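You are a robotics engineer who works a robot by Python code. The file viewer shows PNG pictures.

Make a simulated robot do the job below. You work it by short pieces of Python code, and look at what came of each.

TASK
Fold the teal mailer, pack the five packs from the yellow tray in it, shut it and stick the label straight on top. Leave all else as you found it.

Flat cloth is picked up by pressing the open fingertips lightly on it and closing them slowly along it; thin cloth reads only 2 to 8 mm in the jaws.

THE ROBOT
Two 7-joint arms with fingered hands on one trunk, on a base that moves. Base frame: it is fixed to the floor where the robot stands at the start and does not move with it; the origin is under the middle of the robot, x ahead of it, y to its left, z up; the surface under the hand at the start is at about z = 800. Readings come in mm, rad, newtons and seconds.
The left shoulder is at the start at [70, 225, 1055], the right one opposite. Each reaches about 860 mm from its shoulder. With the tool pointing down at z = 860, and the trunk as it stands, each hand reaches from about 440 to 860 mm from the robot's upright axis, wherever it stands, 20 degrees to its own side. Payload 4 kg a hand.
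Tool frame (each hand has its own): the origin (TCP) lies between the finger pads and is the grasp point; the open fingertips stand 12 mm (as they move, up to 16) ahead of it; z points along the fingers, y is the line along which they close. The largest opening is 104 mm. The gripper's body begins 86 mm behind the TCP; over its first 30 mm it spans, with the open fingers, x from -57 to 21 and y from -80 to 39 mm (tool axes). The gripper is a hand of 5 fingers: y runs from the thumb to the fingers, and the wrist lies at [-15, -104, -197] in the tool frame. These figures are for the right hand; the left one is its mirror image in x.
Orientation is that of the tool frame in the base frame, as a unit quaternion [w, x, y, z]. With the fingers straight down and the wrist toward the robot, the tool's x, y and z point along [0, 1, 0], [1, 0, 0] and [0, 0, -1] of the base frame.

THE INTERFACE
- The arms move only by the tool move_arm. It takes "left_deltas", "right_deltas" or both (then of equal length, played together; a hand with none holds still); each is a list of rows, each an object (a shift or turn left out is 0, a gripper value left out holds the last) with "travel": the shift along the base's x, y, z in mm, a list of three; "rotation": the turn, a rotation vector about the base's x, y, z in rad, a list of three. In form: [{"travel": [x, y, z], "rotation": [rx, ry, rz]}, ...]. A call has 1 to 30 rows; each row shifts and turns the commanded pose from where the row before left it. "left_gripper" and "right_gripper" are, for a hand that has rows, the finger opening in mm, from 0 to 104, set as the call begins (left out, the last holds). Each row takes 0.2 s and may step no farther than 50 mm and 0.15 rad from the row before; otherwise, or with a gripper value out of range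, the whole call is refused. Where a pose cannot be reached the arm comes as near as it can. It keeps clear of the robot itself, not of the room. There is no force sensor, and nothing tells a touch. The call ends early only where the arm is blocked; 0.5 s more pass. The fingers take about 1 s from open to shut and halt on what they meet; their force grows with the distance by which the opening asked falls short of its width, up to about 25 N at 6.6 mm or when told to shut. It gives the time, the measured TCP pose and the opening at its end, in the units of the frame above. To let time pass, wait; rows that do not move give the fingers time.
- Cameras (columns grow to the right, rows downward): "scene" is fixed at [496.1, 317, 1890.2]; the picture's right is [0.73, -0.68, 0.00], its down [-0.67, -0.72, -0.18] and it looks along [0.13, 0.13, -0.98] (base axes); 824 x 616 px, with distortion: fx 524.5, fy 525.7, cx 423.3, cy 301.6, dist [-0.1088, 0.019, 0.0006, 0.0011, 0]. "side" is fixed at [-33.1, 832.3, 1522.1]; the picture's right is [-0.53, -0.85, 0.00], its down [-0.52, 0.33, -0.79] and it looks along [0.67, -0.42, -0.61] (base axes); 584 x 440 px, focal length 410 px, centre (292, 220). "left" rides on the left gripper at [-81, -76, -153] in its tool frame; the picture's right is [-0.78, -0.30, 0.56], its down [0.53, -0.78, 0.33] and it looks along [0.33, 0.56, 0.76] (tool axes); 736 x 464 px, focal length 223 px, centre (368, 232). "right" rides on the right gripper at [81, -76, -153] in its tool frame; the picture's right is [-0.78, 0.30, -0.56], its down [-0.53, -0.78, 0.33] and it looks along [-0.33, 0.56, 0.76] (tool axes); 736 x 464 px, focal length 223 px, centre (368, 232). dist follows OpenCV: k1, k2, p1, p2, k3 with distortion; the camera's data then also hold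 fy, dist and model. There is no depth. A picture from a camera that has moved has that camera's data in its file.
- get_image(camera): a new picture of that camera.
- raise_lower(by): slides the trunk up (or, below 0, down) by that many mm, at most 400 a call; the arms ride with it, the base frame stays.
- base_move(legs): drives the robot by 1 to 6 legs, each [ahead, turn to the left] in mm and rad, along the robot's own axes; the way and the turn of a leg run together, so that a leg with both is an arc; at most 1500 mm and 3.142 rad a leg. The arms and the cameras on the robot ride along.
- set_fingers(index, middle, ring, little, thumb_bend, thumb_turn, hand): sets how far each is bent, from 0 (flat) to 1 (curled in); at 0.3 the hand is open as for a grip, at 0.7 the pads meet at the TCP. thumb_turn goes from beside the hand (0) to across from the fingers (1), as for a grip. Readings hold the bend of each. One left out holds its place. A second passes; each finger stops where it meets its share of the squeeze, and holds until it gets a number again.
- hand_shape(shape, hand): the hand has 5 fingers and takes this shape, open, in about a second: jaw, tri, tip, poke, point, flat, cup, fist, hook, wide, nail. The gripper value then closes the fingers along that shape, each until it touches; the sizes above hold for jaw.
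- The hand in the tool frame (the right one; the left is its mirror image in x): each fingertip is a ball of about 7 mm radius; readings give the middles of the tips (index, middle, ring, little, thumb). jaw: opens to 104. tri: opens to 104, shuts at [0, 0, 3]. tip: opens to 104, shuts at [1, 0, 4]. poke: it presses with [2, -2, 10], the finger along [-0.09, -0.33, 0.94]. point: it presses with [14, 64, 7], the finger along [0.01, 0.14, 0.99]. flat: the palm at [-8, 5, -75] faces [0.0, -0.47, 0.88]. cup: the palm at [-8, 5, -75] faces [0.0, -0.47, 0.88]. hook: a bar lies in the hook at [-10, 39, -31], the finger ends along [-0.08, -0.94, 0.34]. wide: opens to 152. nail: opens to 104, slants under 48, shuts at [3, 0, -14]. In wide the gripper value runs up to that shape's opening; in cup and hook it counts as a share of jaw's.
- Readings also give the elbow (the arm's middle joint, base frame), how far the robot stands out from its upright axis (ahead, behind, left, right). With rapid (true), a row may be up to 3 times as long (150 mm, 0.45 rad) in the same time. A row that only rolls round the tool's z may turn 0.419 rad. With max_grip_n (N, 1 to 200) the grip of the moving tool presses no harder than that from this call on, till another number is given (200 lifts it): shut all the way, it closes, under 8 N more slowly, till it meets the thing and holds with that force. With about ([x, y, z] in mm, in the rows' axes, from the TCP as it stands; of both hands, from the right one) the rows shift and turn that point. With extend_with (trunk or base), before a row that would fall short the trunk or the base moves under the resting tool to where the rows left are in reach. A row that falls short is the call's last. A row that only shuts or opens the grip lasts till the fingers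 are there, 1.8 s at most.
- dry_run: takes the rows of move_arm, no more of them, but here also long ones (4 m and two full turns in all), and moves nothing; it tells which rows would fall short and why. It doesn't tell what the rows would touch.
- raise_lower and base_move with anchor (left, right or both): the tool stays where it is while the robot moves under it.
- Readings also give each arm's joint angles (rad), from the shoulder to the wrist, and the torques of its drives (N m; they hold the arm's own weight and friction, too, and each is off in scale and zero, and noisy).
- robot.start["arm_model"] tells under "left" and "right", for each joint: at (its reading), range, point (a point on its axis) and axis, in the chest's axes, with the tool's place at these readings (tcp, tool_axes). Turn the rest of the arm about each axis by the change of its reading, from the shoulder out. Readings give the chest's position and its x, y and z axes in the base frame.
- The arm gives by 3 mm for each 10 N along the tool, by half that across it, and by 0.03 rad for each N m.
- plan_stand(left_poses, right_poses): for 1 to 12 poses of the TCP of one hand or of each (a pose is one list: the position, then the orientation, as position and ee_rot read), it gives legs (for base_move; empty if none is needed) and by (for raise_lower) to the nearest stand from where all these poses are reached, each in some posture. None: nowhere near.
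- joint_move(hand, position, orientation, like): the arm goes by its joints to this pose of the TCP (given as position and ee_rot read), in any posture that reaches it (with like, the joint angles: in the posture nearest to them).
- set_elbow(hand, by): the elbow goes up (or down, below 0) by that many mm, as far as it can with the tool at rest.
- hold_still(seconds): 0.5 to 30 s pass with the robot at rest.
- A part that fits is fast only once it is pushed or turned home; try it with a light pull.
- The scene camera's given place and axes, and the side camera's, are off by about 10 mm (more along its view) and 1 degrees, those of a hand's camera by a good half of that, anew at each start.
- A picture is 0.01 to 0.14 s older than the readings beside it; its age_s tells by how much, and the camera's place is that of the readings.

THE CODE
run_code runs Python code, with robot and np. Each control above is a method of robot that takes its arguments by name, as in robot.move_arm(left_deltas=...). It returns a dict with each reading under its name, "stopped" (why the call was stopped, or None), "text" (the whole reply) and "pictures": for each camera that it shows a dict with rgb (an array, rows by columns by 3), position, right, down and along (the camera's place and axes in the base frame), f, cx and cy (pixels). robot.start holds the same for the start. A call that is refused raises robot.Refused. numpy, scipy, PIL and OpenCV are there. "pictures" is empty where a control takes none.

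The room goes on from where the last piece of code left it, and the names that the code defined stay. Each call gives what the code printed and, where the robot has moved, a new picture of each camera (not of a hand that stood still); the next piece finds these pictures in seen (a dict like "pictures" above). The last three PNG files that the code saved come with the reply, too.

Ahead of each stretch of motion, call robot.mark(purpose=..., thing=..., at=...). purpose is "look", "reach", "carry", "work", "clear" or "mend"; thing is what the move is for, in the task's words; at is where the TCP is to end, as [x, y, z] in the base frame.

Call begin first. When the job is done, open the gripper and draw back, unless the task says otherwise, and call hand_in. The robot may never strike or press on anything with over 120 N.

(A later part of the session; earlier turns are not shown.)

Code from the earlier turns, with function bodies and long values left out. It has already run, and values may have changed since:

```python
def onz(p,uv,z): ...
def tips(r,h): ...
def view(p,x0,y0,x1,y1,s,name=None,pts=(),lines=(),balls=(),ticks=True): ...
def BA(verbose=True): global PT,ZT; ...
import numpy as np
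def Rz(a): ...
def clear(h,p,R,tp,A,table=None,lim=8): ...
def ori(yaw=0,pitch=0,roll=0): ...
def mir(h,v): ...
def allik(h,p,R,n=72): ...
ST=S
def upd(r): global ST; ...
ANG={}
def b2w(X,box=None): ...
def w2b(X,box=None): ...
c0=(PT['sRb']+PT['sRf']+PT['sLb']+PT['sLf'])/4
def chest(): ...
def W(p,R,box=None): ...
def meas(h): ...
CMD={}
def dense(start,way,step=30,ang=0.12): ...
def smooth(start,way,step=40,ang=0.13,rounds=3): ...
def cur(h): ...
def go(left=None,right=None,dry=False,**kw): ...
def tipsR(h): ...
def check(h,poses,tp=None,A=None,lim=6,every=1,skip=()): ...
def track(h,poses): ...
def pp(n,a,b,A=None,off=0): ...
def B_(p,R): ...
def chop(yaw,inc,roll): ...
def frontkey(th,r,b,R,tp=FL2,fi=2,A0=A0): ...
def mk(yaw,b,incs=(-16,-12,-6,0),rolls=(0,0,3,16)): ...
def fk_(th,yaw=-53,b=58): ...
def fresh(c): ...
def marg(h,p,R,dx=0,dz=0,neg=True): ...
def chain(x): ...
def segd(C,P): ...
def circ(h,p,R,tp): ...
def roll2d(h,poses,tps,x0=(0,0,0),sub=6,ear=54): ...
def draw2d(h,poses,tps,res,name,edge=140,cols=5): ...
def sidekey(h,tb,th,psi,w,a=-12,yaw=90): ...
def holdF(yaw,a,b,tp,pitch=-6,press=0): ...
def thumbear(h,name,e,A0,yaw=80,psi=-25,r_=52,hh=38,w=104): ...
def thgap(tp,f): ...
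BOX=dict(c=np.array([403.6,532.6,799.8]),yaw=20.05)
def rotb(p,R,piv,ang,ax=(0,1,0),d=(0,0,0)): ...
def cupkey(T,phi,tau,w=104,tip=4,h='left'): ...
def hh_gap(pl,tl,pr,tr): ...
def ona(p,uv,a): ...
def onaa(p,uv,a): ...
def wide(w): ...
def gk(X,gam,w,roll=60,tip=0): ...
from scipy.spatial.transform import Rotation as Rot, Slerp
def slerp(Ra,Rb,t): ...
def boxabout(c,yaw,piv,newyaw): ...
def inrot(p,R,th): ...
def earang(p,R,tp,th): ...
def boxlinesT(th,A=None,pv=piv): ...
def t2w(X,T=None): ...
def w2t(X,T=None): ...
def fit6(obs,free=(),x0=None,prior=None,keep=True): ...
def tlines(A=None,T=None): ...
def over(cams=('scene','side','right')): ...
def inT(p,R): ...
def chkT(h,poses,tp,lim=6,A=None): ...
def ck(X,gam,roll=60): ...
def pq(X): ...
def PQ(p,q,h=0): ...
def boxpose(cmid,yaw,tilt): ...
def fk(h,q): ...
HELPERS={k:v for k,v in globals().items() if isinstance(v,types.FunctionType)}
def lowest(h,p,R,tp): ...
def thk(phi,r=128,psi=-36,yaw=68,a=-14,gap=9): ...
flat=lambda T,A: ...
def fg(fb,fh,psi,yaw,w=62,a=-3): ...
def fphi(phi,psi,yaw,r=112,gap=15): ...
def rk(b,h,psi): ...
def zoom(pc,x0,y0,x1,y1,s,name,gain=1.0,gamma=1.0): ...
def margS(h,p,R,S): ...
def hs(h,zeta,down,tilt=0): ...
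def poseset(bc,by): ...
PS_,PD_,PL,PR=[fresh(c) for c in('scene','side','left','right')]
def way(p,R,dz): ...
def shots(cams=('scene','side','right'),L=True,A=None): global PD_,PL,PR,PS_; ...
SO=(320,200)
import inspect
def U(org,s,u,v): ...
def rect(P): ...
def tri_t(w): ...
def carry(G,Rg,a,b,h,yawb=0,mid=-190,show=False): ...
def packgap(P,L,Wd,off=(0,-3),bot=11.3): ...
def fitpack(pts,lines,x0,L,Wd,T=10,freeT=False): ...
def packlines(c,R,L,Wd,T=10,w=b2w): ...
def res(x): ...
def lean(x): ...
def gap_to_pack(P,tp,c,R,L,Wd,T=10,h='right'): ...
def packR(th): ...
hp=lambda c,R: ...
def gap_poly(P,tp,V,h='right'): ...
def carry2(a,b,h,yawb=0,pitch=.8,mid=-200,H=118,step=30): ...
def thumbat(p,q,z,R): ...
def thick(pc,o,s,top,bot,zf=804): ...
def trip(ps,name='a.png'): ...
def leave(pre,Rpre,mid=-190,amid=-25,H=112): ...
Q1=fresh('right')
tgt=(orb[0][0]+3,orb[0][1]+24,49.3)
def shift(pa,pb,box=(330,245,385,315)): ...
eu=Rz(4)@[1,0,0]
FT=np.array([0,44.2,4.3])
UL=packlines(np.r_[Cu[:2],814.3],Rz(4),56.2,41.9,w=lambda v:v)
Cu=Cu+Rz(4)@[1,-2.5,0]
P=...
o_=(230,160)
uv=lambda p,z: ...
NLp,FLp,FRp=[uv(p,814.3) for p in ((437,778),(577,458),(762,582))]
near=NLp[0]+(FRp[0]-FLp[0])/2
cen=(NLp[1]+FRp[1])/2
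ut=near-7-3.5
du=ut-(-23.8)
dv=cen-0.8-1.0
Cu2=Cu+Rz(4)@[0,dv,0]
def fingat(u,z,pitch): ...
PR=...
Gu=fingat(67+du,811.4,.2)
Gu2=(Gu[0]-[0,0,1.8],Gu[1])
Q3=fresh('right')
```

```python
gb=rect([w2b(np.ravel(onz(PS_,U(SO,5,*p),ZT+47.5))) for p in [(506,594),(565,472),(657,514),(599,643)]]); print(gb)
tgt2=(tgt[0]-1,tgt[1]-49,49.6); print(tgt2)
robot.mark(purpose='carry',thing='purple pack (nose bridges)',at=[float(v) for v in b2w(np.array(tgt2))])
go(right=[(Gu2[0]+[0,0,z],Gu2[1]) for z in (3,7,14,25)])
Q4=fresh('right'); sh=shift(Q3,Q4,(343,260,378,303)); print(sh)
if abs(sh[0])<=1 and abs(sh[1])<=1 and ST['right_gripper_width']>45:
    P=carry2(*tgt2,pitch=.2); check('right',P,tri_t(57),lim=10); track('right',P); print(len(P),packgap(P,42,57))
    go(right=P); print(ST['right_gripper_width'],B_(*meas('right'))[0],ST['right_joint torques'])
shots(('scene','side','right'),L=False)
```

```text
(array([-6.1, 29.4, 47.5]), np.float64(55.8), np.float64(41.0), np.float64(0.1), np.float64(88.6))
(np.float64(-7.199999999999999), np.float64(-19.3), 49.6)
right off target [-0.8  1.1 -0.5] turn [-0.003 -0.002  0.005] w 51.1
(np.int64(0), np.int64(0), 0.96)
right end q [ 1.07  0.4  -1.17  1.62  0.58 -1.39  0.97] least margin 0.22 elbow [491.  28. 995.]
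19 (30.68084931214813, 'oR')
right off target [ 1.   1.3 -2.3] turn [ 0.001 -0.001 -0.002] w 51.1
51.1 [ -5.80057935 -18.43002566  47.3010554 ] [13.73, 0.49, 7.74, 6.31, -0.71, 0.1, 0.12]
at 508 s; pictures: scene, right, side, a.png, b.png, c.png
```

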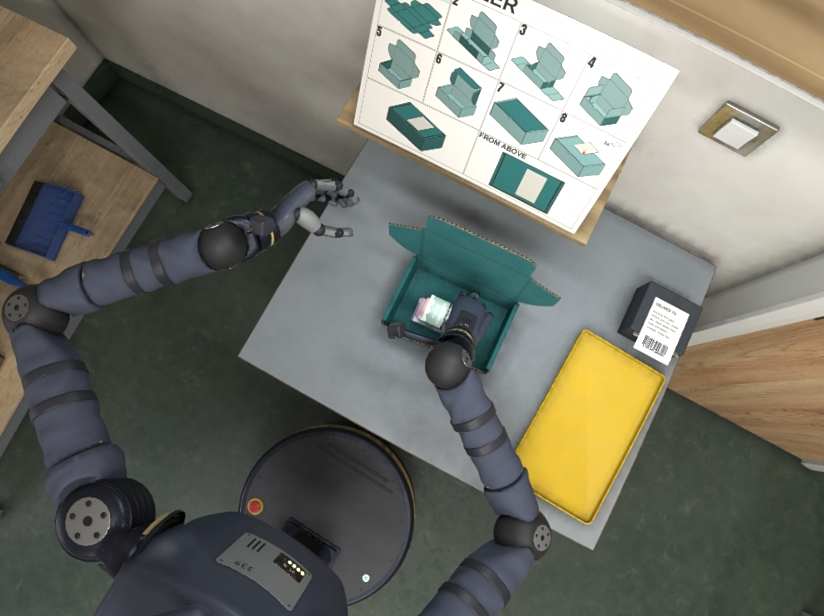

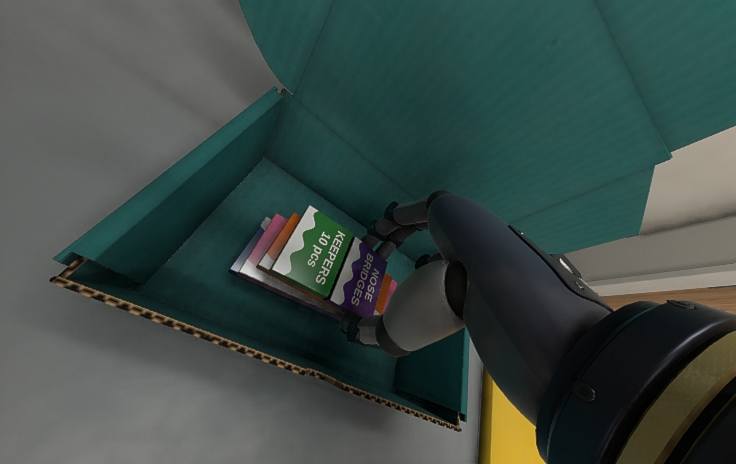

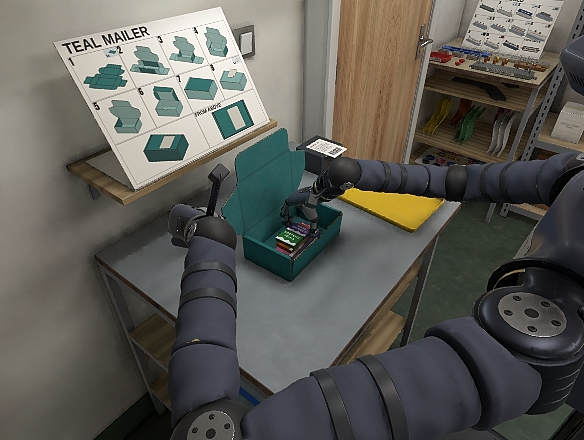

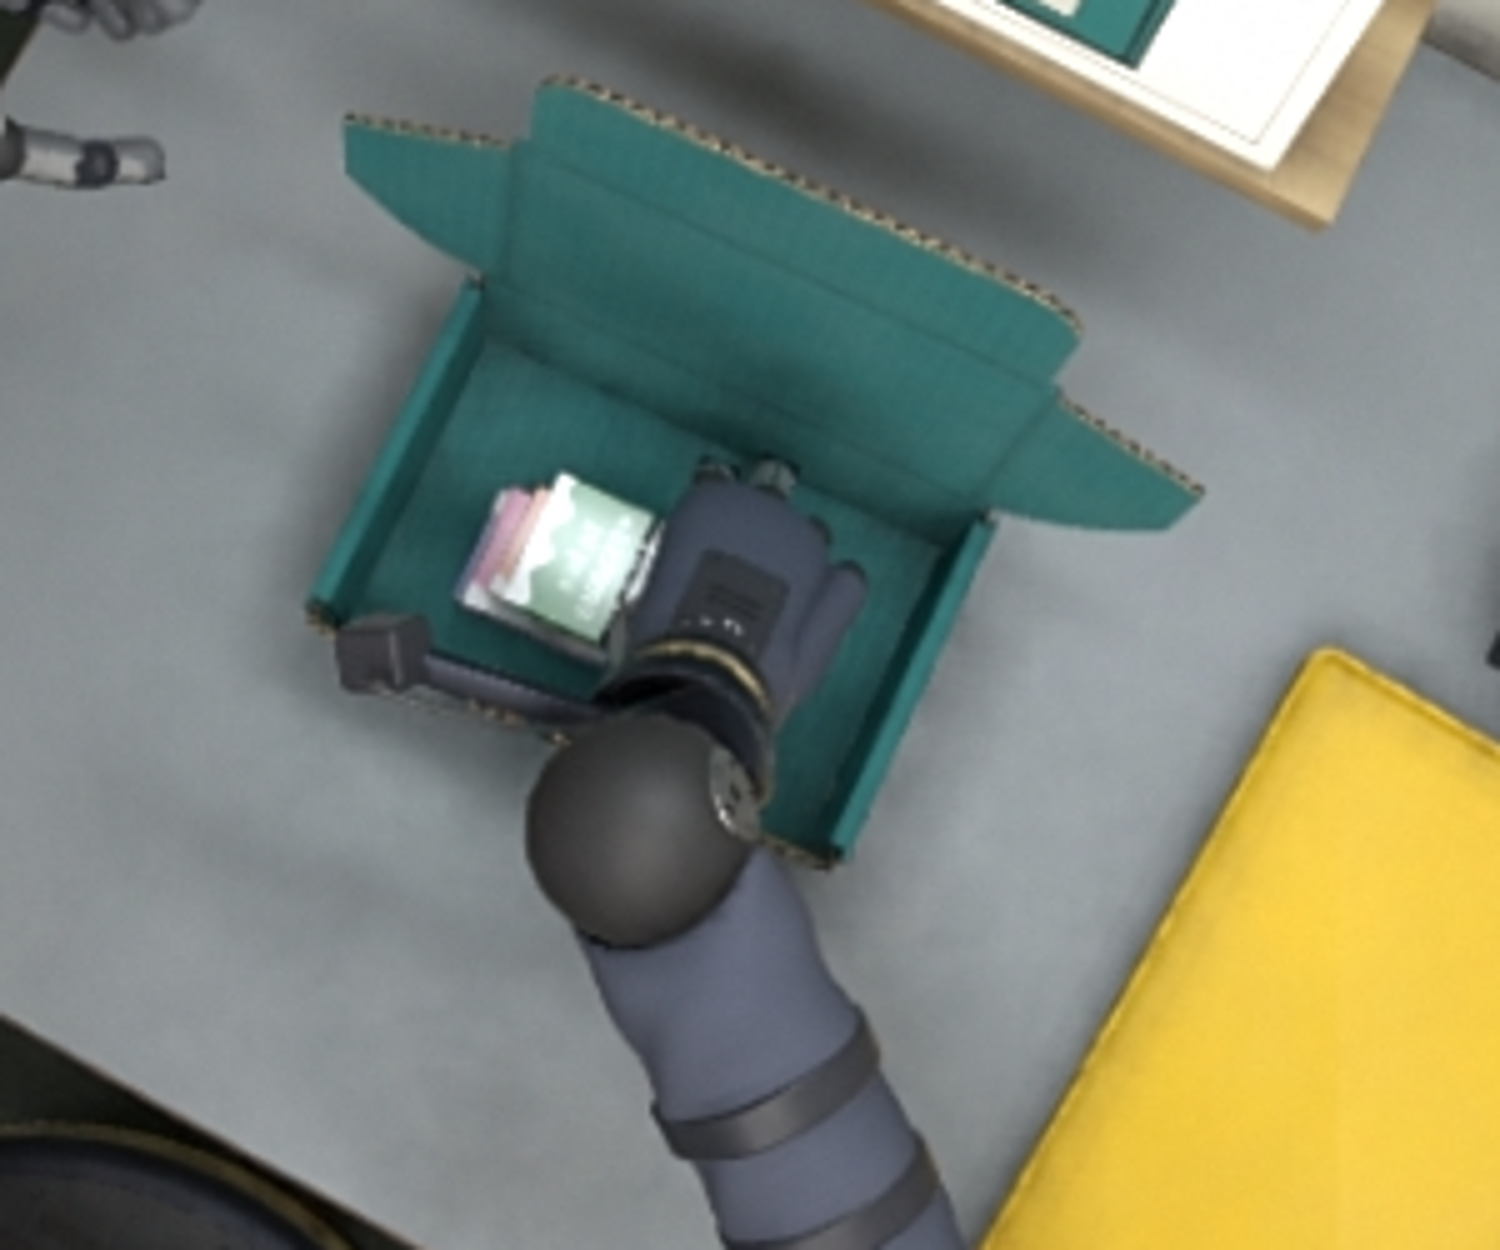

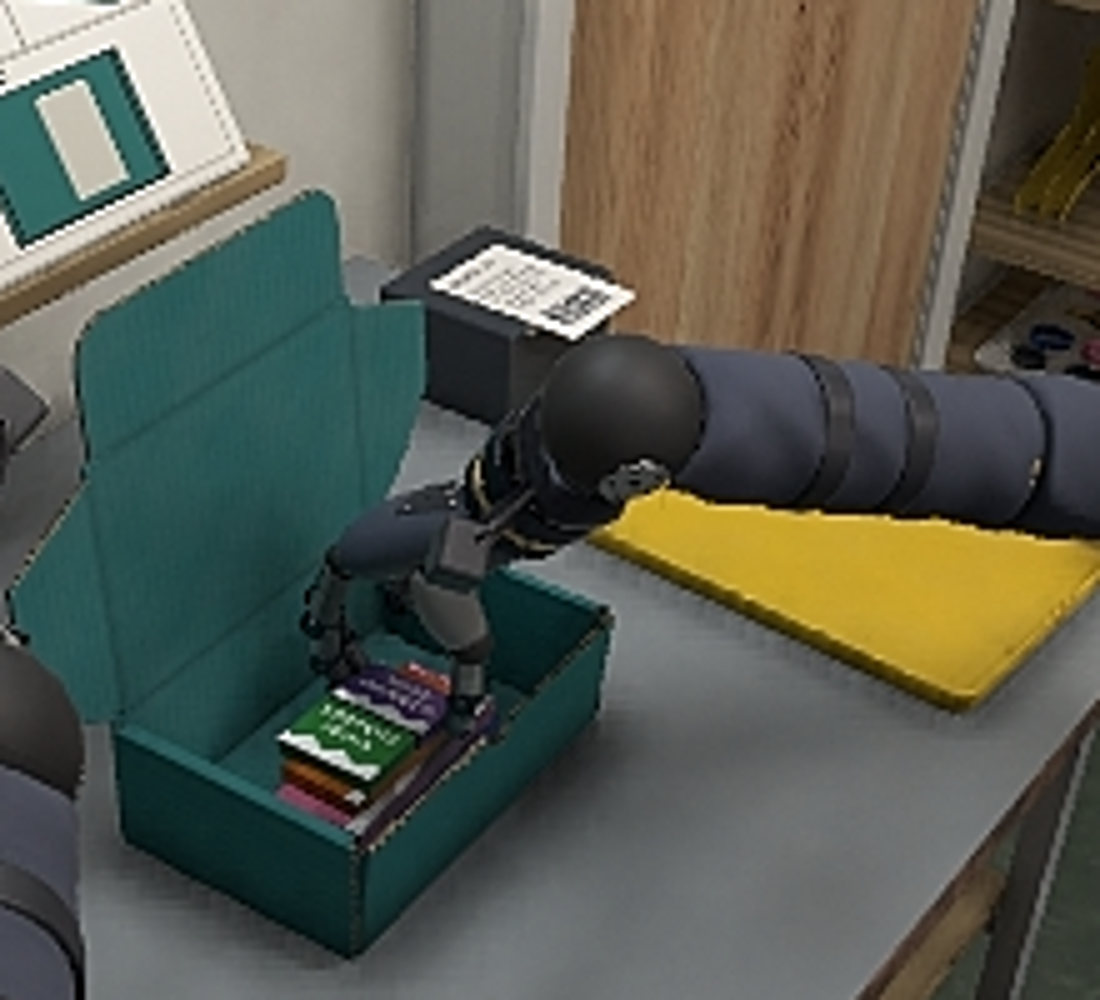

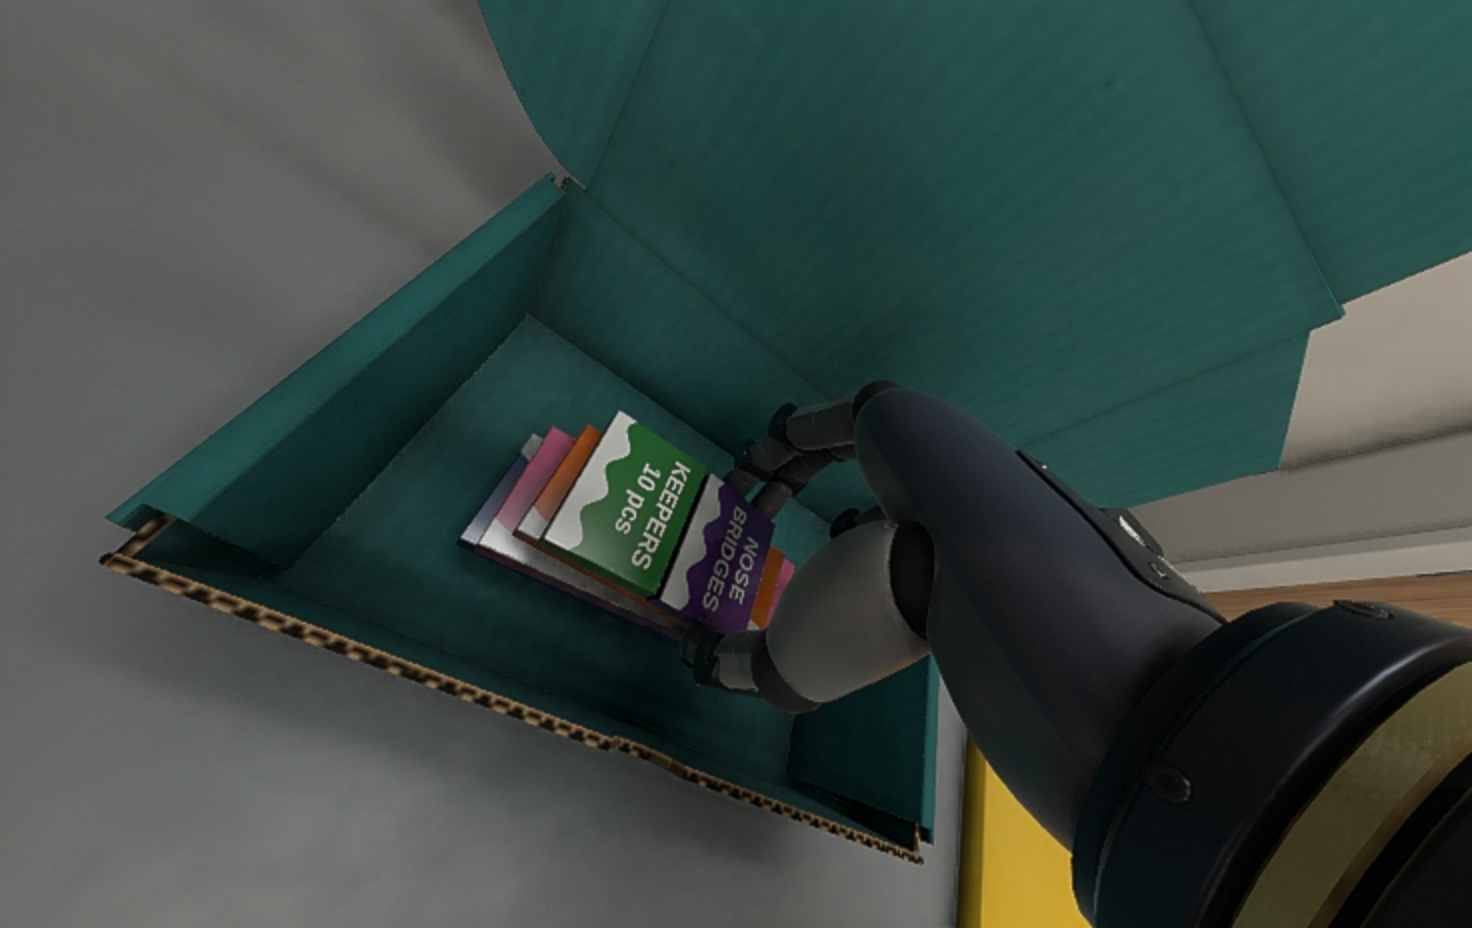

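```python
print(ANG, tipsR('left').round(0).tolist())
def AA(**k): A=dict(ANG); A.update(k); return A
def flapframe(h,A,s=100,t=42):
    n,sg=('dR',-1) if h=='right' else ('dL',1)
    X=np.ravel(pp(n,144.5+s,sg*(102+t),A)); es=np.ravel(pp(n,145.5+s,sg*(102+t),A))-X; et=np.ravel(pp(n,144.5+s,sg*(103+t),A))-X
    no=np.ravel(pp(n,144.5+s,sg*(102+t),A,off=-1))-X; no/=np.linalg.norm(no)
    if np.dot(no,np.cross(es,et)*(1 if h=='right' else -1))<0: pass
    return X,es,et,no
for h in ('right','left'):
    print([v.round(2).tolist() for v in flapframe(h,ANG)]); print([v.round(2).tolist() for v in flapframe(h,AA(dR=90,dL=90,lid=54))])
```

```text
{'B': 86.5, 'lid': np.float64(-1.0125333491689559), 'dL': np.float64(6.270020662346341), 'dR': np.float64(0.05286554895188736), 'eBL': 90, 'eBR': 90, 'F': 85.5, 'eFL': 90, 'eFR': 90, 'oL': 90, 'sL': 90, 'iL': 90, 'oR': 90, 'sR': 90, 'iR': 90} [[6.0, 27.0, 4.0], [-11.0, 27.0, 4.0], [-27.0, 27.0, -0.0], [-42.0, 30.0, -12.0], [-1.0, -29.0, 3.0]]
[[84.26, -144.0, 173.06], [0.08, 0.0, 1.0], [-0.0, -1.0, 0.0], [1.0, -0.0, -0.08]]
[[-27.45, -102.0, 104.56], [-0.77, 0.0, 0.64], [-0.64, 0.0, -0.77], [0.0, -1.0, 0.0]]
[[79.72, 143.75, 173.42], [0.08, 0.0, 1.0], [-0.11, 0.99, 0.01], [0.99, 0.11, -0.08]]
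[[-27.45, 102.0, 104.56], [-0.77, 0.0, 0.64], [-0.64, 0.0, -0.77], [0.0, 1.0, 0.0]]
at 508 s; pictures: none, as the robot has not moved
```

```python
def flaphand(h,A,gam,dl,s=100,t=42,yoff=-2):
    X,es,et,no=flapframe(h,A,s,t); g,d=np.radians([gam,dl])
    zi=-(np.cos(g)*et+np.sin(g)*es); z=np.cos(d)*zi-np.sin(d)*no; y=np.cos(d)*no+np.sin(d)*zi
    R=np.c_[np.cross(y,z),y,z]; return X-R@np.array([0,yoff,3.5]),R
TS=tri_t(4)
def ev(A,gam,dl,tp=TS):
    o=[]; ps={}
    for h in ('right','left'):
        p,R=flaphand(h,A,gam,dl); ps[h]=W(p,R); m=marg(h,*ps[h])[0]
        c=[x for x in clear(h,p,R,mir(h,tp) if h=='left' else tp,A,None,25) if not (x[2] in('dR','dL') and x[1] in('f0','f1','th'))]
        o.append((round(float(m),2),c[:1]))
    return o,round(float(hh_gap(ps['left'],mir('left',tp),ps['right'],tp)))
print(mir('left',TS))
for nm,A,dls in (('start',ANG,(-15,)),('mid',AA(dR=50,dL=50),(0,)),('fold',AA(dR=98,dL=98),(15,25,35)),('down',AA(dR=95,dL=95,lid=52),(15,25,35))):
    for gam in (30,45,60,75):
        for dl in dls: print(nm,gam,dl,ev(A,gam,dl))
```

```text
[[ -9.           9.           3.96153846]
 [  9.           9.           4.        ]
 [ 24.4         -6.4        -51.9       ]
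 [ 36.2         -8.8        -56.7       ]
 [ -0.         -10.           2.96153846]]
start 30 -15 ([(1.01, [(13.0, 'f2', 'dR')]), (0.77, [(13.6, 'f2', 'dL')])], 270)
start 45 -15 ([(1.05, [(12.9, 'f2', 'dR')]), (0.78, [(16.3, 'f2', 'dL')])], 266)
start 60 -15 ([(1.09, [(11.2, 'f2', 'dR')]), (0.82, [(19.4, 'f2', 'dL')])], 223)
start 75 -15 ([(1.09, [(12.6, 'f2', 'dR')]), (0.87, [(19.4, 'f2', 'dL')])], 144)
mid 30 0 ([(0.68, [(15.6, 'f2', 'dR')]), (0.53, [(17.1, 'f2', 'dL')])], 223)
mid 45 0 ([(0.77, [(15.8, 'f2', 'dR')]), (0.49, [(20.0, 'f2', 'dL')])], 169)
mid 60 0 ([(0.75, [(14.4, 'f2', 'dR')]), (0.58, [(21.9, 'f2', 'dL')])], 111)
mid 75 0 ([(0.67, [(15.1, 'f2', 'dR')]), (0.53, [(17.5, 'f3', 'tuck')])], 52)
fold 30 15 ([(0.34, [(18.9, 'f2', 'dR')]), (0.3, [(22.1, 'f2', 'dL')])], -45)
fold 30 25 ([(0.4, [(21.2, 'f2', 'dR')]), (0.33, [])], 31)
fold 30 35 ([(0.51, [(23.4, 'f2', 'dR')]), (0.33, [(24.9, 'f1', 'lid')])], 109)
fold 45 15 ([(0.22, [(19.3, 'f2', 'dR')]), (0.05, [(24.3, 'f2', 'dL')])], -36)
fold 45 25 ([(0.3, [(21.8, 'f2', 'dR')]), (0.09, [])], 40)
fold 45 35 ([(0.44, [(23.8, 'f2', 'dR')]), (0.17, [(24.1, 'f1', 'lid')])], 118)
fold 60 15 ([(0.31, [(18.2, 'f2', 'dR')]), (0.08, [])], -24)
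fold 60 25 ([(0.36, [(21.3, 'f2', 'dR')]), (0.13, [])], 52)
fold 60 35 ([(0.47, [(24.0, 'f2', 'dR')]), (0.2, [(24.1, 'f1', 'lid')])], 130)
fold 75 15 ([(0.44, [(18.6, 'f2', 'dR')]), (0.33, [(17.5, 'f3', 'tuck')])], -10)
fold 75 25 ([(0.54, [(21.1, 'f2', 'dR')]), (0.32, [(23.6, 'f3', 'tuck')])], 67)
fold 75 35 ([(0.63, [(23.7, 'f2', 'dR')]), (0.33, [(24.8, 'f1', 'lid')])], 145)
down 30 15 ([(0.31, [(-8.6, 'f3', 'eFR')]), (0.11, [(-1.7, 'f3', 'F')])], -21)
down 30 25 ([(0.4, [(-7.6, 'f3', 'oR')]), (0.16, [(4.4, 'th', 'F')])], 56)
down 30 35 ([(0.5, [(1.6, 'f3', 'oR')]), (0.24, [(3.7, 'th', 'oL')])], 134)
down 45 15 ([(0.21, [(-8.6, 'f3', 'eFR')]), (0.07, [(6.5, 'f3', 'F')])], -15)
down 45 25 ([(0.34, [(-4.8, 'f3', 'oR')]), (0.12, [(11.2, 'f3', 'F')])], 62)
down 45 35 ([(0.49, [(2.4, 'f3', 'oR')]), (0.23, [(15.1, 'f0', 'sL')])], 140)
down 60 15 ([(0.49, [(-6.2, 'f3', 'oR')]), (0.33, [(14.1, 'f0', 'sL')])], -8)
down 60 25 ([(0.49, [(-2.0, 'f3', 'oR')]), (0.41, [(13.8, 'f0', 'sL')])], 69)
down 60 35 ([(0.48, [(4.0, 'f3', 'oR')]), (0.45, [(13.6, 'f0', 'iL')])], 148)
down 75 15 ([(0.49, [(2.5, 'f3', 'oR')]), (0.32, [(14.1, 'f0', 'sL')])], 1)
down 75 25 ([(0.44, [(4.2, 'f3', 'oR')]), (0.42, [(13.4, 'f0', 'iL')])], 79)
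down 75 35 ([(0.43, [(6.5, 'f3', 'oR')]), (0.46, [(12.7, 'f0', 'iL')])], 157)
at 508 s; pictures: none, as the robot has not moved
```

```python
def flaphand(h,A,gam,dl,s=106,t=38,yoff=-2):
    X,es,et,no=flapframe(h,A,s,t); g,d=np.radians([gam,dl])
    zi=-(np.cos(g)*et+np.sin(g)*es); z=np.cos(d)*zi-np.sin(d)*no; y=np.cos(d)*no+np.sin(d)*zi
    R=np.c_[np.cross(y,z),y,z]; return X-R@np.array([0,yoff,3.5]),R
SHELF=np.array([PQ(455,22,250),PQ(455,500,250),PQ(600,500,250),PQ(600,22,250)])
SHF=np.array([PQ(455,22,228),PQ(455,500,228),PQ(455,500,256),PQ(455,22,256)])
view(PS_,300,60,660,300,4,'a.png',lines=[np.r_[SHELF,SHELF[:1]],np.r_[SHF,SHF[:1]]]); view(PD_,50,60,300,220,5,'b.png',lines=[np.r_[SHELF,SHELF[:1]],np.r_[SHF,SHF[:1]]])
GAM=72
def fold_states(n=15,end=98):
    o=[]
    for u in np.linspace(0,1,n+1)[1:]:
        o.append((AA(dR=ANG['dR']+(end-ANG['dR'])*u,dL=ANG['dL']+(end-ANG['dL'])*u),-4+26*u**1.6))
    return o
def lid_states(n=9,end=50):
    return [(AA(dR=98-4*u,dL=98-4*u,B=86.5+3.5*min(1,u*3),lid=ANG['lid']+(end-ANG['lid'])*u),22) for u in np.linspace(0,1,n+1)[1:]]
SS=[(ANG,-4)]+fold_states()+lid_states()
def report(SS,gam=GAM):
    PP={h:[W(*flaphand(h,A,gam,d)) for A,d in SS] for h in('right','left')}
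    print('hh',[round(float(hh_gap(l,TS,r,TS))) for l,r in zip(PP['left'],PP['right'])])
    for h in PP:
        c=[min([x for x in clear(h,*B_(*P),TS,A,None,40) if not (x[2] in('dR','dL') and x[1] in('f0','f1','th'))]+[(40,'','')]) for P,(A,d) in zip(PP[h],SS)]
        print(h,c[::3],c[-1],'shelf',gap_poly(PP[h],tri_t(40),SHF,h))
    return PP
PP=report(SS)
pre={h:(PP[h][0][0]-PP[h][0][1][:,2]*48,PP[h][0][1]) for h in PP}
pr,Rr=cur('right'); pb,_=B_(pr,Rr); Rv=Rz(BOX['yaw'])@ori(0,0)
WR=[(pr+[0,0,.5],Rr),(pr+[0,0,1],Rr),(pr+[0,0,5],Rr)]+smooth((pr+[0,0,5],Rr),[(b2w(np.array([-10,-25,130.])),Rv),(b2w(np.array([0,-125,255.])),slerp(Rv,pre['right'][1],.7)),(pre['right'][0]+[0,0,25],pre['right'][1]),pre['right']],step=32)
pl,Rl=cur('left'); WL=smooth((pl,Rl),[(b2w(np.array([66,195,262.])),slerp(Rl,pre['left'][1],.6)),pre['left']],step=12,ang=.08)
print(len(WR),len(WL)); check('right',WR[2:],tri_t(74),lim=12); check('left',WL,tri_t(74),lim=12)
print(gap_poly(WR,tri_t(74),SHF),gap_poly(WL,tri_t(104),SHF,'left'),gap_poly([pre['right']],tri_t(74),SHF))
track('right',WR+dense(WR[-1],PP['right'],20,.1)); track('left',WL+dense(WL[-1],PP['left'],20,.1))
```

```text
hh [166, 148, 131, 116, 103, 93, 85, 81, 79, 80, 84, 73, 62, 53, 47, 42, 43, 45, 47, 49, 51, 53, 55, 56, 58]
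right [(16.0, 'f2', 'dR'), (16.2, 'f2', 'dR'), (16.9, 'f2', 'dR'), (17.8, 'f2', 'dR'), (19.0, 'f2', 'dR'), (20.6, 'f2', 'dR'), (20.6, 'f2', 'dR'), (20.6, 'f2', 'dR'), (6.0, 'f3', 'oR')] (6.0, 'f3', 'oR') shelf (27.6, 'f1')
left [(16.0, 'f2', 'dL'), (16.2, 'f2', 'dL'), (16.9, 'f2', 'dL'), (17.8, 'f2', 'dL'), (19.0, 'f2', 'dL'), (20.6, 'f2', 'dL'), (20.6, 'f2', 'dL'), (20.6, 'f2', 'dL'), (6.0, 'f3', 'oL')] (6.0, 'f3', 'oL') shelf (49.0, 'f1')
14 10
(18.3, 'f1') (34.3, 'f1') (18.3, 'f1')
right end q [ 0.84  0.69 -1.26  2.09 -0.17 -1.53  2.97] least margin 0.04 elbow [444. -73. 963.]
  row 46 err 16.2 [ 1.65  0.32 -1.59  1.54  1.15 -1.76  2.98]
  row 47 err 16.6 [ 1.52  0.33 -1.45  1.61  0.97 -1.86  2.98]
  row 48 err 7.4 [ 1.39  0.33 -1.32  1.68  0.79 -1.95  2.98]
  row 49 err 9.8 [ 1.27  0.33 -1.26  1.78  0.59 -1.99  2.98]
  row 50 err 18.0 [ 1.18  0.33 -1.25  1.86  0.41 -1.99  2.98]
  row 51 err 17.3 [ 1.09  0.33 -1.25  1.91  0.23 -1.99  2.98]
  row 52 err 7.7 [ 0.99  0.33 -1.25  1.95  0.03 -1.99  2.96]
left end q [ 0.79  0.33 -1.25  1.96 -0.37 -1.9   2.93] least margin 0.02 elbow [259. 639. 916.]
at 508 s; pictures: a.png, b.png
```

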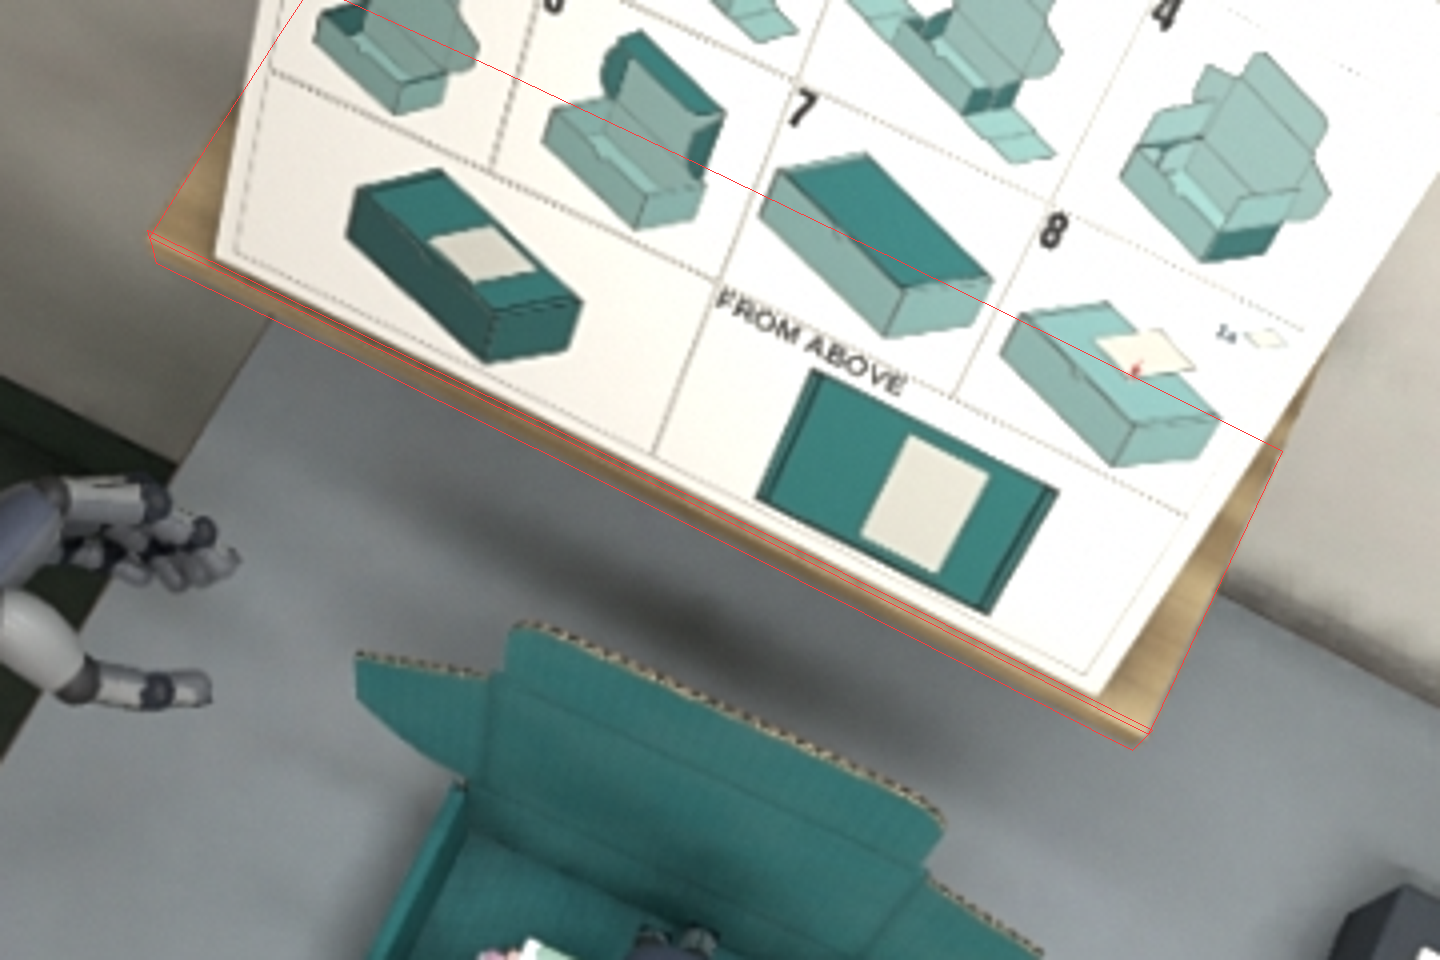

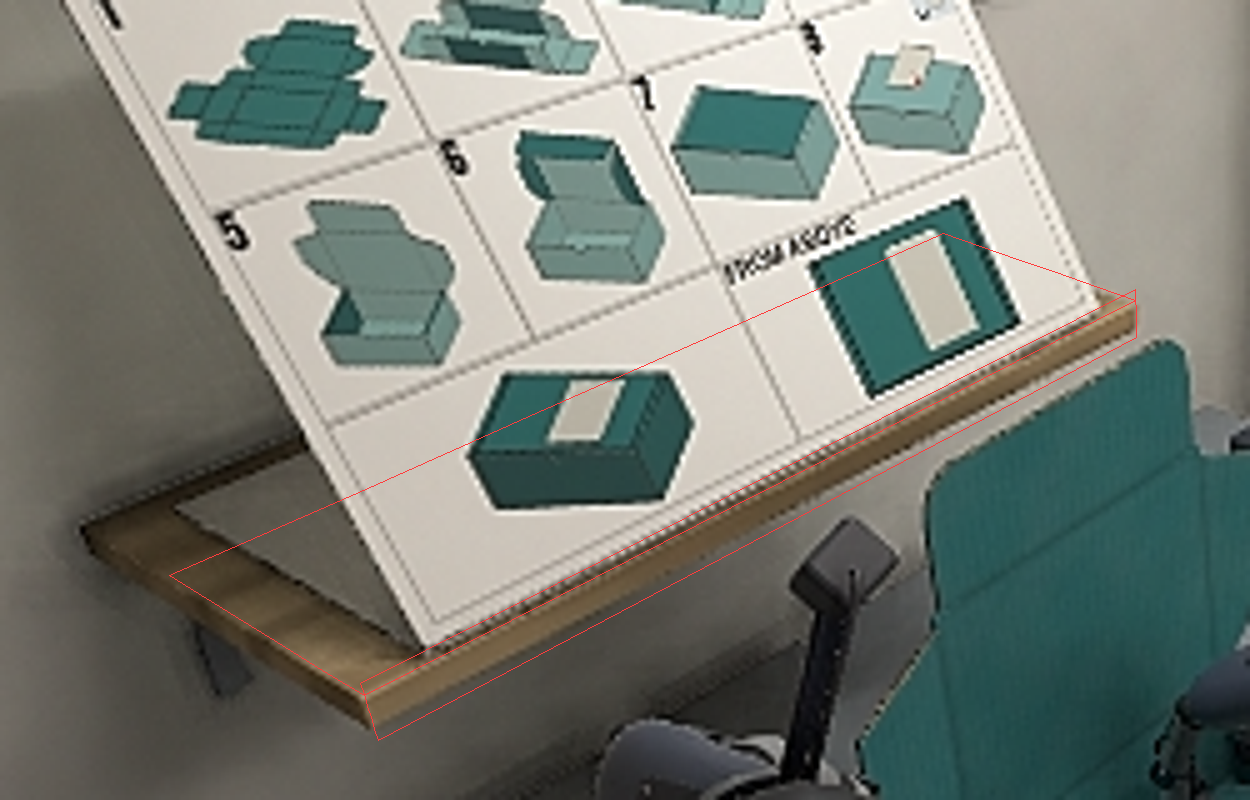

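```python
for h in ('right','left'):
    for i in (0,5,10,13,15,19,24):
        m,q,e_=marg(h,*PP[h][i]); print(h,i,round(m,2),np.round(q,2),np.round(e_))
def rows(h,poses):
    p,R=cur(h); o=[]
    for p2,R2 in poses:
        o.append({'travel':[float(v) for v in p2-p],'rotation':[float(v) for v in Rot.from_matrix(R2@R.T).as_rotvec()]}); p,R=p2,R2
    return o
idx=[0,2,4,6,8,10,11,12,13,14,15,17,19,21,23,24]
dR_=[WR[5],WR[8],WR[11],WR[-1]]+[PP['right'][i] for i in idx]; dL_=[WL[2],WL[5],WL[7],WL[-1]]+[PP['left'][i] for i in idx]
r=robot.dry_run(left_deltas=rows('left',dL_),right_deltas=rows('right',dR_)); print(r['text'])
print([j['range'] for j in robot.start['arm_model']['left']['joints']] if 'joints' in robot.start['arm_model']['left'] else robot.start['arm_model']['left'].keys())
```

```text
right 0 0.9 [ 1.64  0.61 -1.6   1.2   1.53 -0.91  0.64] [ 351. -399.   19.]
right 5 0.81 [ 1.71  0.58 -1.67  1.39  1.18 -1.2   1.47] [ 355. -388.   38.]
right 10 0.6 [ 1.85  0.42 -1.87  1.31  1.37 -1.4   2.01] [ 369. -341.   80.]
right 13 0.56 [ 1.9   0.33 -1.97  1.22  1.55 -1.45  2.28] [ 374. -313.   97.]
right 15 0.52 [ 1.89  0.3  -1.96  1.18  1.61 -1.49  2.47] [ 377. -304.   94.]
right 19 0.24 [ 1.21  0.57 -1.17  1.87  0.6  -1.77  2.7 ] [ 342. -387.  -94.]
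right 24 0.42 [ 0.39  0.43 -0.71  2.09 -0.38 -1.39  2.49] [ 199. -351. -277.]
left 0 0.91 [ 1.69  0.59 -1.66  1.48  1.16 -1.06  1.36] [353. 392.  32.]
left 5 0.66 [ 1.84  0.43 -1.85  1.48  1.2  -1.35  1.96] [368. 345.  77.]
left 10 0.54 [ 1.95  0.24 -2.02  1.3   1.53 -1.47  2.36] [375. 284. 112.]
left 13 0.43 [ 1.98  0.15 -2.11  1.19  1.74 -1.47  2.57] [375. 256. 123.]
left 15 0.28 [ 2.03  0.09 -2.22  1.15  1.92 -1.42  2.72] [371. 238. 135.]
left 19 0.22 [ 2.15  0.12 -2.32  1.78  1.39 -1.2  -2.78] [352. 251. 170.]
left 24 0.4 [ 0.29 -0.   -0.72  1.96 -0.84 -1.54  2.42] [ 180.  212. -311.]
every row is in reach
left fingertips at the last pose, as now bent (base frame): [[591.0, 509.0, 912.0], [586.0, 505.0, 896.0], [577.0, 502.0, 882.0], [560.0, 501.0, 872.0], [593.0, 452.0, 917.0]]
right fingertips at the last pose, as now bent (base frame): [[693.0, 273.0, 913.0], [685.0, 270.0, 897.0], [611.0, 251.0, 911.0], [602.0, 247.0, 902.0], [646.0, 321.0, 917.0]]
dict_keys(['at', 'range', 'point', 'axis', 'slides', 'tcp', 'tool_axes'])
at 508 s; pictures: scene, side
```

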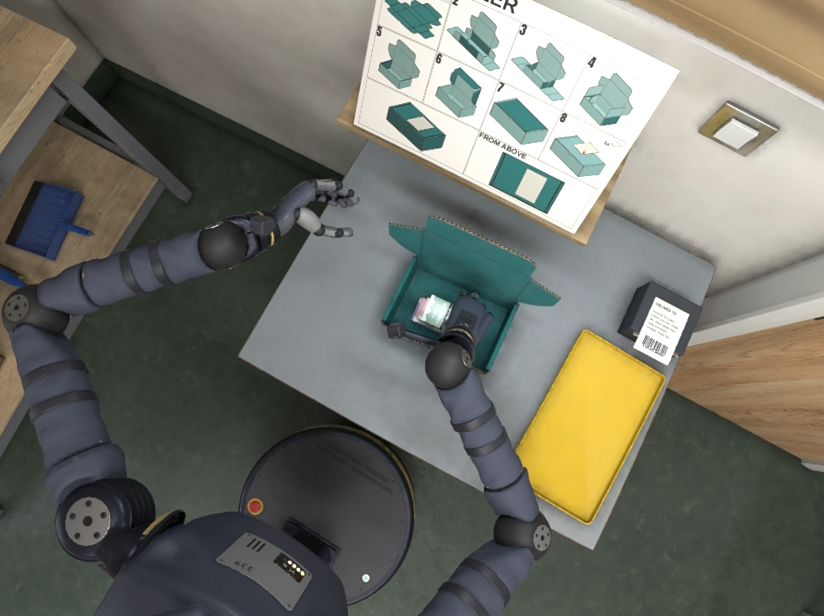

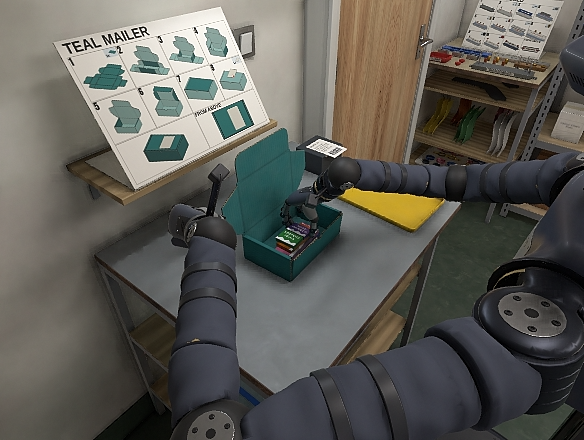

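```python
print(np.round(robot.start['arm_model']['left']['range'],2).tolist())
def fam(h,p,R,dz=0):
    c,Rc=chest(); c=c+[0,0,dz]; o=[]
    for m,q,e_ in allik(h,Rc.T@(p-c),Rc.T@R,48):
        if q[5]>0 or q[6]<-1: continue
        if abs(e_[1])<230 and e_[0]<120: continue
        o.append((min(m,2.51-q[3]),e_[2]))
    b=max(o) if o else (-1,0); return '%.2f/%4d'%b
for dz in (-120,0,120):
  for gam,dl in ((72,22),(72,32),(55,32),(40,32)):
    for h in ('left','right'):
        print(dz,gam,dl,h,[fam(h,*W(*flaphand(h,AA(dR=ph,dL=ph,lid=l),gam,d)),dz) for ph,l,d in ((50,-1,dl*.3),(75,-1,dl*.7),(98,-1,dl),(97,10,dl),(96,20,dl),(95,30,dl),(95,40,dl),(94,50,dl))])
```

```text
[[-1.15, 2.97], [-0.4, 2.57], [-2.57, 2.57], [0.03, 2.51], [-2.86, 2.86], [-2.01, 2.01], [-3.0, 3.0]]
-120 72 22 left ['0.54/ 173', '0.46/ 178', '0.38/ 177', '0.20/ 218', '0.01/  64', '-1.00/   0', '0.04/-229', '0.19/-264']
-120 72 22 right ['0.63/ 139', '0.48/ 152', '0.41/ 160', '0.44/ 179', '0.28/  79', '0.23/  -1', '0.20/ -64', '0.34/-276']
-120 72 32 left ['0.53/ 155', '0.49/ 168', '0.43/ 181', '0.20/ 217', '0.10/  15', '0.04/ -42', '0.11/-240', '0.25/-271']
-120 72 32 right ['0.64/ 140', '0.55/ 154', '0.50/ 153', '0.50/ 166', '0.38/  27', '0.36/ -27', '0.36/ -91', '0.31/-158']
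-120 55 32 left ['0.71/ 139', '0.47/ 112', '0.18/  57', '0.10/   8', '0.07/-203', '0.20/-243', '0.32/-274', '0.37/-266']
-120 55 32 right ['0.80/  96', '0.70/ 120', '0.46/  92', '0.36/  21', '0.33/ -34', '0.38/-128', '0.32/-164', '0.29/-195']
-120 40 32 left ['0.65/  44', '0.35/  41', '0.12/   5', '0.12/-201', '0.24/-237', '0.40/-264', '0.41/-264', '0.45/-311']
-120 40 32 right ['0.87/  56', '0.65/  25', '0.37/  18', '0.36/ -69', '0.42/-131', '0.35/-166', '0.33/-224', '0.38/-286']
0 72 22 left ['0.62/  99', '0.54/ 112', '0.28/ 135', '0.11/ -15', '0.04/ -66', '0.11/-258', '0.24/-286', '0.39/-304']
0 72 22 right ['0.69/  61', '0.57/  80', '0.52/  94', '0.34/  24', '0.29/ -50', '0.28/-107', '0.41/-296', '0.43/-248']
0 72 32 left ['0.60/ 101', '0.59/  99', '0.28/ 135', '0.15/ -62', '0.12/ -90', '0.16/-269', '0.33/-293', '0.46/-297']
0 72 32 right ['0.71/  63', '0.65/  84', '0.58/  83', '0.42/ -22', '0.40/ -73', '0.41/-130', '0.45/-216', '0.41/-240']
0 55 32 left ['0.67/  51', '0.42/  -7', '0.16/ -66', '0.13/-236', '0.24/-271', '0.39/-288', '0.49/-299', '0.43/-321']
0 55 32 right ['0.86/  35', '0.72/  33', '0.43/ -26', '0.39/-108', '0.46/-165', '0.45/-221', '0.43/-266', '0.47/-310']
0 40 32 left ['0.62/ -56', '0.38/ -91', '0.19/-231', '0.32/-265', '0.43/-287', '0.49/-298', '0.40/-324', '0.07/-325']
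0 40 32 right ['0.82/  -7', '0.68/ -72', '0.42/-110', '0.47/-194', '0.49/-223', '0.46/-267', '0.51/-320', '0.32/-328']
120 72 22 left ['0.67/   7', '0.50/   3', '0.25/ -63', '0.15/-132', '0.19/-271', '0.30/-296', '0.42/-303', '0.39/-322']
120 72 22 right ['0.77/  -4', '0.67/  15', '0.47/ -11', '0.39/ -95', '0.36/-169', '0.49/-298', '0.64/-296', '0.59/-318']
120 72 32 left ['0.70/  11', '0.56/ -11', '0.29/-102', '0.26/-153', '0.28/-281', '0.41/-296', '0.49/-314', '0.44/-324']
120 72 32 right ['0.78/ -24', '0.74/   0', '0.55/ -46', '0.49/-113', '0.51/-188', '0.61/-256', '0.62/-291', '0.65/-313']
120 55 32 left ['0.71/ -74', '0.45/-103', '0.27/-156', '0.34/-279', '0.46/-288', '0.48/-315', '0.34/-324', '0.06/-328']
120 55 32 right ['1.00/ -56', '0.75/ -85', '0.49/-141', '0.53/-216', '0.68/-277', '0.64/-294', '0.59/-323', '0.48/-329']
120 40 32 left ['0.76/-175', '0.52/-205', '0.39/-268', '0.51/-287', '0.46/-313', '0.35/-326', '-1.00/   0', '-1.00/   0']
120 40 32 right ['0.91/-124', '0.81/-184', '0.57/-216', '0.71/-278', '0.66/-306', '0.58/-322', '0.23/-329', '-1.00/   0']
at 508 s; pictures: none, as the robot has not moved
```

```python
for dz in (0,60,120,160):
    o={'lab':('right',np.array([900,76,871.]),ori(19,58)),'labput':('right',*W((-48,-19,110),ori(0,58))),'tk0':('right',*W((-55,0,210),ori(0,50))),'tk1':('right',*W((-70,0,168),ori(0,78))),'tk1b':('right',*W((-70,0,168),ori(15,78))),
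       'tk2':('right',*W((-70,0,100),ori(0,55))),'press':('right',*W((-50,0,88),ori(0,20))),'back':('left',*W((86,20,50),ori(-80,0))),'back2':('left',*W((86,20,50),ori(-70,25))),'labL':('left',*W((30,-19,88),ori(-60,20)))}
    print(dz,{k:round(float(marg(h,p,R,dz=dz)[0]),2) for k,(h,p,R) in o.items()})
    print('   ',[fam('left',*W(*flaphand('left',AA(dR=ph,dL=ph,lid=l),66,d)),dz) for ph,l,d in ((0,-1,-4),(50,-1,9),(75,-1,21),(98,-1,30),(97,10,30),(96,20,30),(95,30,30),(95,40,30),(94,50,30))])
```

```text
0 {'lab': 0.82, 'labput': 0.49, 'tk0': 0.3, 'tk1': 0.51, 'tk1b': 0.49, 'tk2': 0.45, 'press': 0.51, 'back': 0.15, 'back2': 0.65, 'labL': 0.82}
    ['1.03/   6', '0.67/  79', '0.50/  77', '0.20/   0', '0.12/ -74', '0.12/-245', '0.24/-279', '0.38/-294', '0.49/-304']
60 {'lab': 0.61, 'labput': 0.63, 'tk0': 0.37, 'tk1': 0.67, 'tk1b': 0.65, 'tk2': 0.59, 'press': 0.59, 'back': -1.0, 'back2': 0.49, 'labL': 0.79}
    ['1.04/ -50', '0.69/  46', '0.47/  19', '0.22/ -57', '0.16/-109', '0.21/-271', '0.36/-295', '0.48/-300', '0.46/-322']
120 {'lab': 0.27, 'labput': 0.81, 'tk0': 0.48, 'tk1': 0.82, 'tk1b': 0.75, 'tk2': 0.77, 'press': 0.7, 'back': -1.0, 'back2': 0.21, 'labL': 0.74}
    ['1.02/ -81', '0.71/ -14', '0.48/ -39', '0.27/-112', '0.23/-166', '0.33/-286', '0.46/-303', '0.47/-318', '0.32/-326']
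160 {'lab': -1.0, 'labput': 0.86, 'tk0': 0.57, 'tk1': 0.77, 'tk1b': 0.66, 'tk2': 0.83, 'press': 0.8, 'back': -1.0, 'back2': -1.0, 'labL': 0.69}
    ['1.01/ -77', '0.74/ -38', '0.52/ -85', '0.29/-152', '0.29/-205', '0.41/-290', '0.49/-302', '0.43/-322', '0.21/-327']
at 508 s; pictures: none, as the robot has not moved
```

```python
pr,Rr=cur('right')
robot.mark(purpose='clear',thing='purple pack (nose bridges)',at=[float(v) for v in pr+[0,0,98]])
go(right=[(pr+[0,0,.5],Rr),(pr+[0,0,1],Rr),(pr+[0,0,3],Rr)],right_gripper=74)
c0=ST['chest position'][2]
upd(robot.raise_lower(by=95,anchor='left'))
print(ST['chest position'],c0,meas('right')[0]-cur('right')[0],meas('left')[0]-cur('left')[0])
CMD['right']=(CMD['right'][0]+[0,0,95],CMD['right'][1])
robot.mark(purpose='reach',thing='dust flaps of the mailer lid',at=[float(v) for v in PP['left'][0][0]])
upd(robot.hand_shape(shape='tri',hand='left'))
shots(('scene','side','right'),L=True)
```

```text
Traceback (most recent call last):
  File "code242", line 3, in <module>
    go(right=[(pr+[0,0,.5],Rr),(pr+[0,0,1],Rr),(pr+[0,0,3],Rr)],right_gripper=74)
    ~~^^^^^^^^^^^^^^^^^^^^^^^^^^^^^^^^^^^^^^^^^^^^^^^^^^^^^^^^^^^^^^^^^^^^^^^^^^^
  File "code239", line 5, in rows
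    p,R=cur(h); o=[]
        ~~~^^^
TypeError: unhashable type: 'numpy.ndarray'
at 508 s; pictures: none, as the robot has not moved
```

```python
dryrows=rows
print([k for k,v in HELPERS.items() if globals().get(k) is not v])
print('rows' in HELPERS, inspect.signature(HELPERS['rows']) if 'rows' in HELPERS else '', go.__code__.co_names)
```

```text
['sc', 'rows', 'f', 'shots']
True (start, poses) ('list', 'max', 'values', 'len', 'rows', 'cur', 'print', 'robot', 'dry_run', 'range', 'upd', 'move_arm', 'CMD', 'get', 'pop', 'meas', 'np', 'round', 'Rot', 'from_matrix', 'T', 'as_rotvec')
at 508 s; pictures: none, as the robot has not moved
```

```python
rows=HELPERS['rows']; sc=HELPERS['sc']
pr,Rr=cur('right')
robot.mark(purpose='clear',thing='purple pack (nose bridges)',at=[float(v) for v in pr+[0,0,98]])
go(right=[(pr+[0,0,.5],Rr),(pr+[0,0,1],Rr),(pr+[0,0,3],Rr)],right_gripper=74)
c0=ST['chest position'][2]
upd(robot.raise_lower(by=95,anchor='left'))
print(ST['chest position'],c0,meas('right')[0]-cur('right')[0],meas('left')[0]-cur('left')[0])
CMD['right']=(CMD['right'][0]+[0,0,95],CMD['right'][1])
robot.mark(purpose='reach',thing='dust flaps of the mailer lid',at=[float(v) for v in PP['left'][0][0]])
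upd(robot.hand_shape(shape='tri',hand='left'))
shots(('scene','side','right'),L=True)
```

```text
right off target [ 2.4  0.8 -1.2] turn [ 0.003 -0.002 -0.002] w 73.3
[61.0, 251.3, 1229.2] 1136.1 [ 2.85575003  0.64230227 91.9010554 ] [ 2.72266372  0.71514185 -1.4989446 ]
at 514 s; pictures: scene, right, left, side, a.png, b.png, c.png
```

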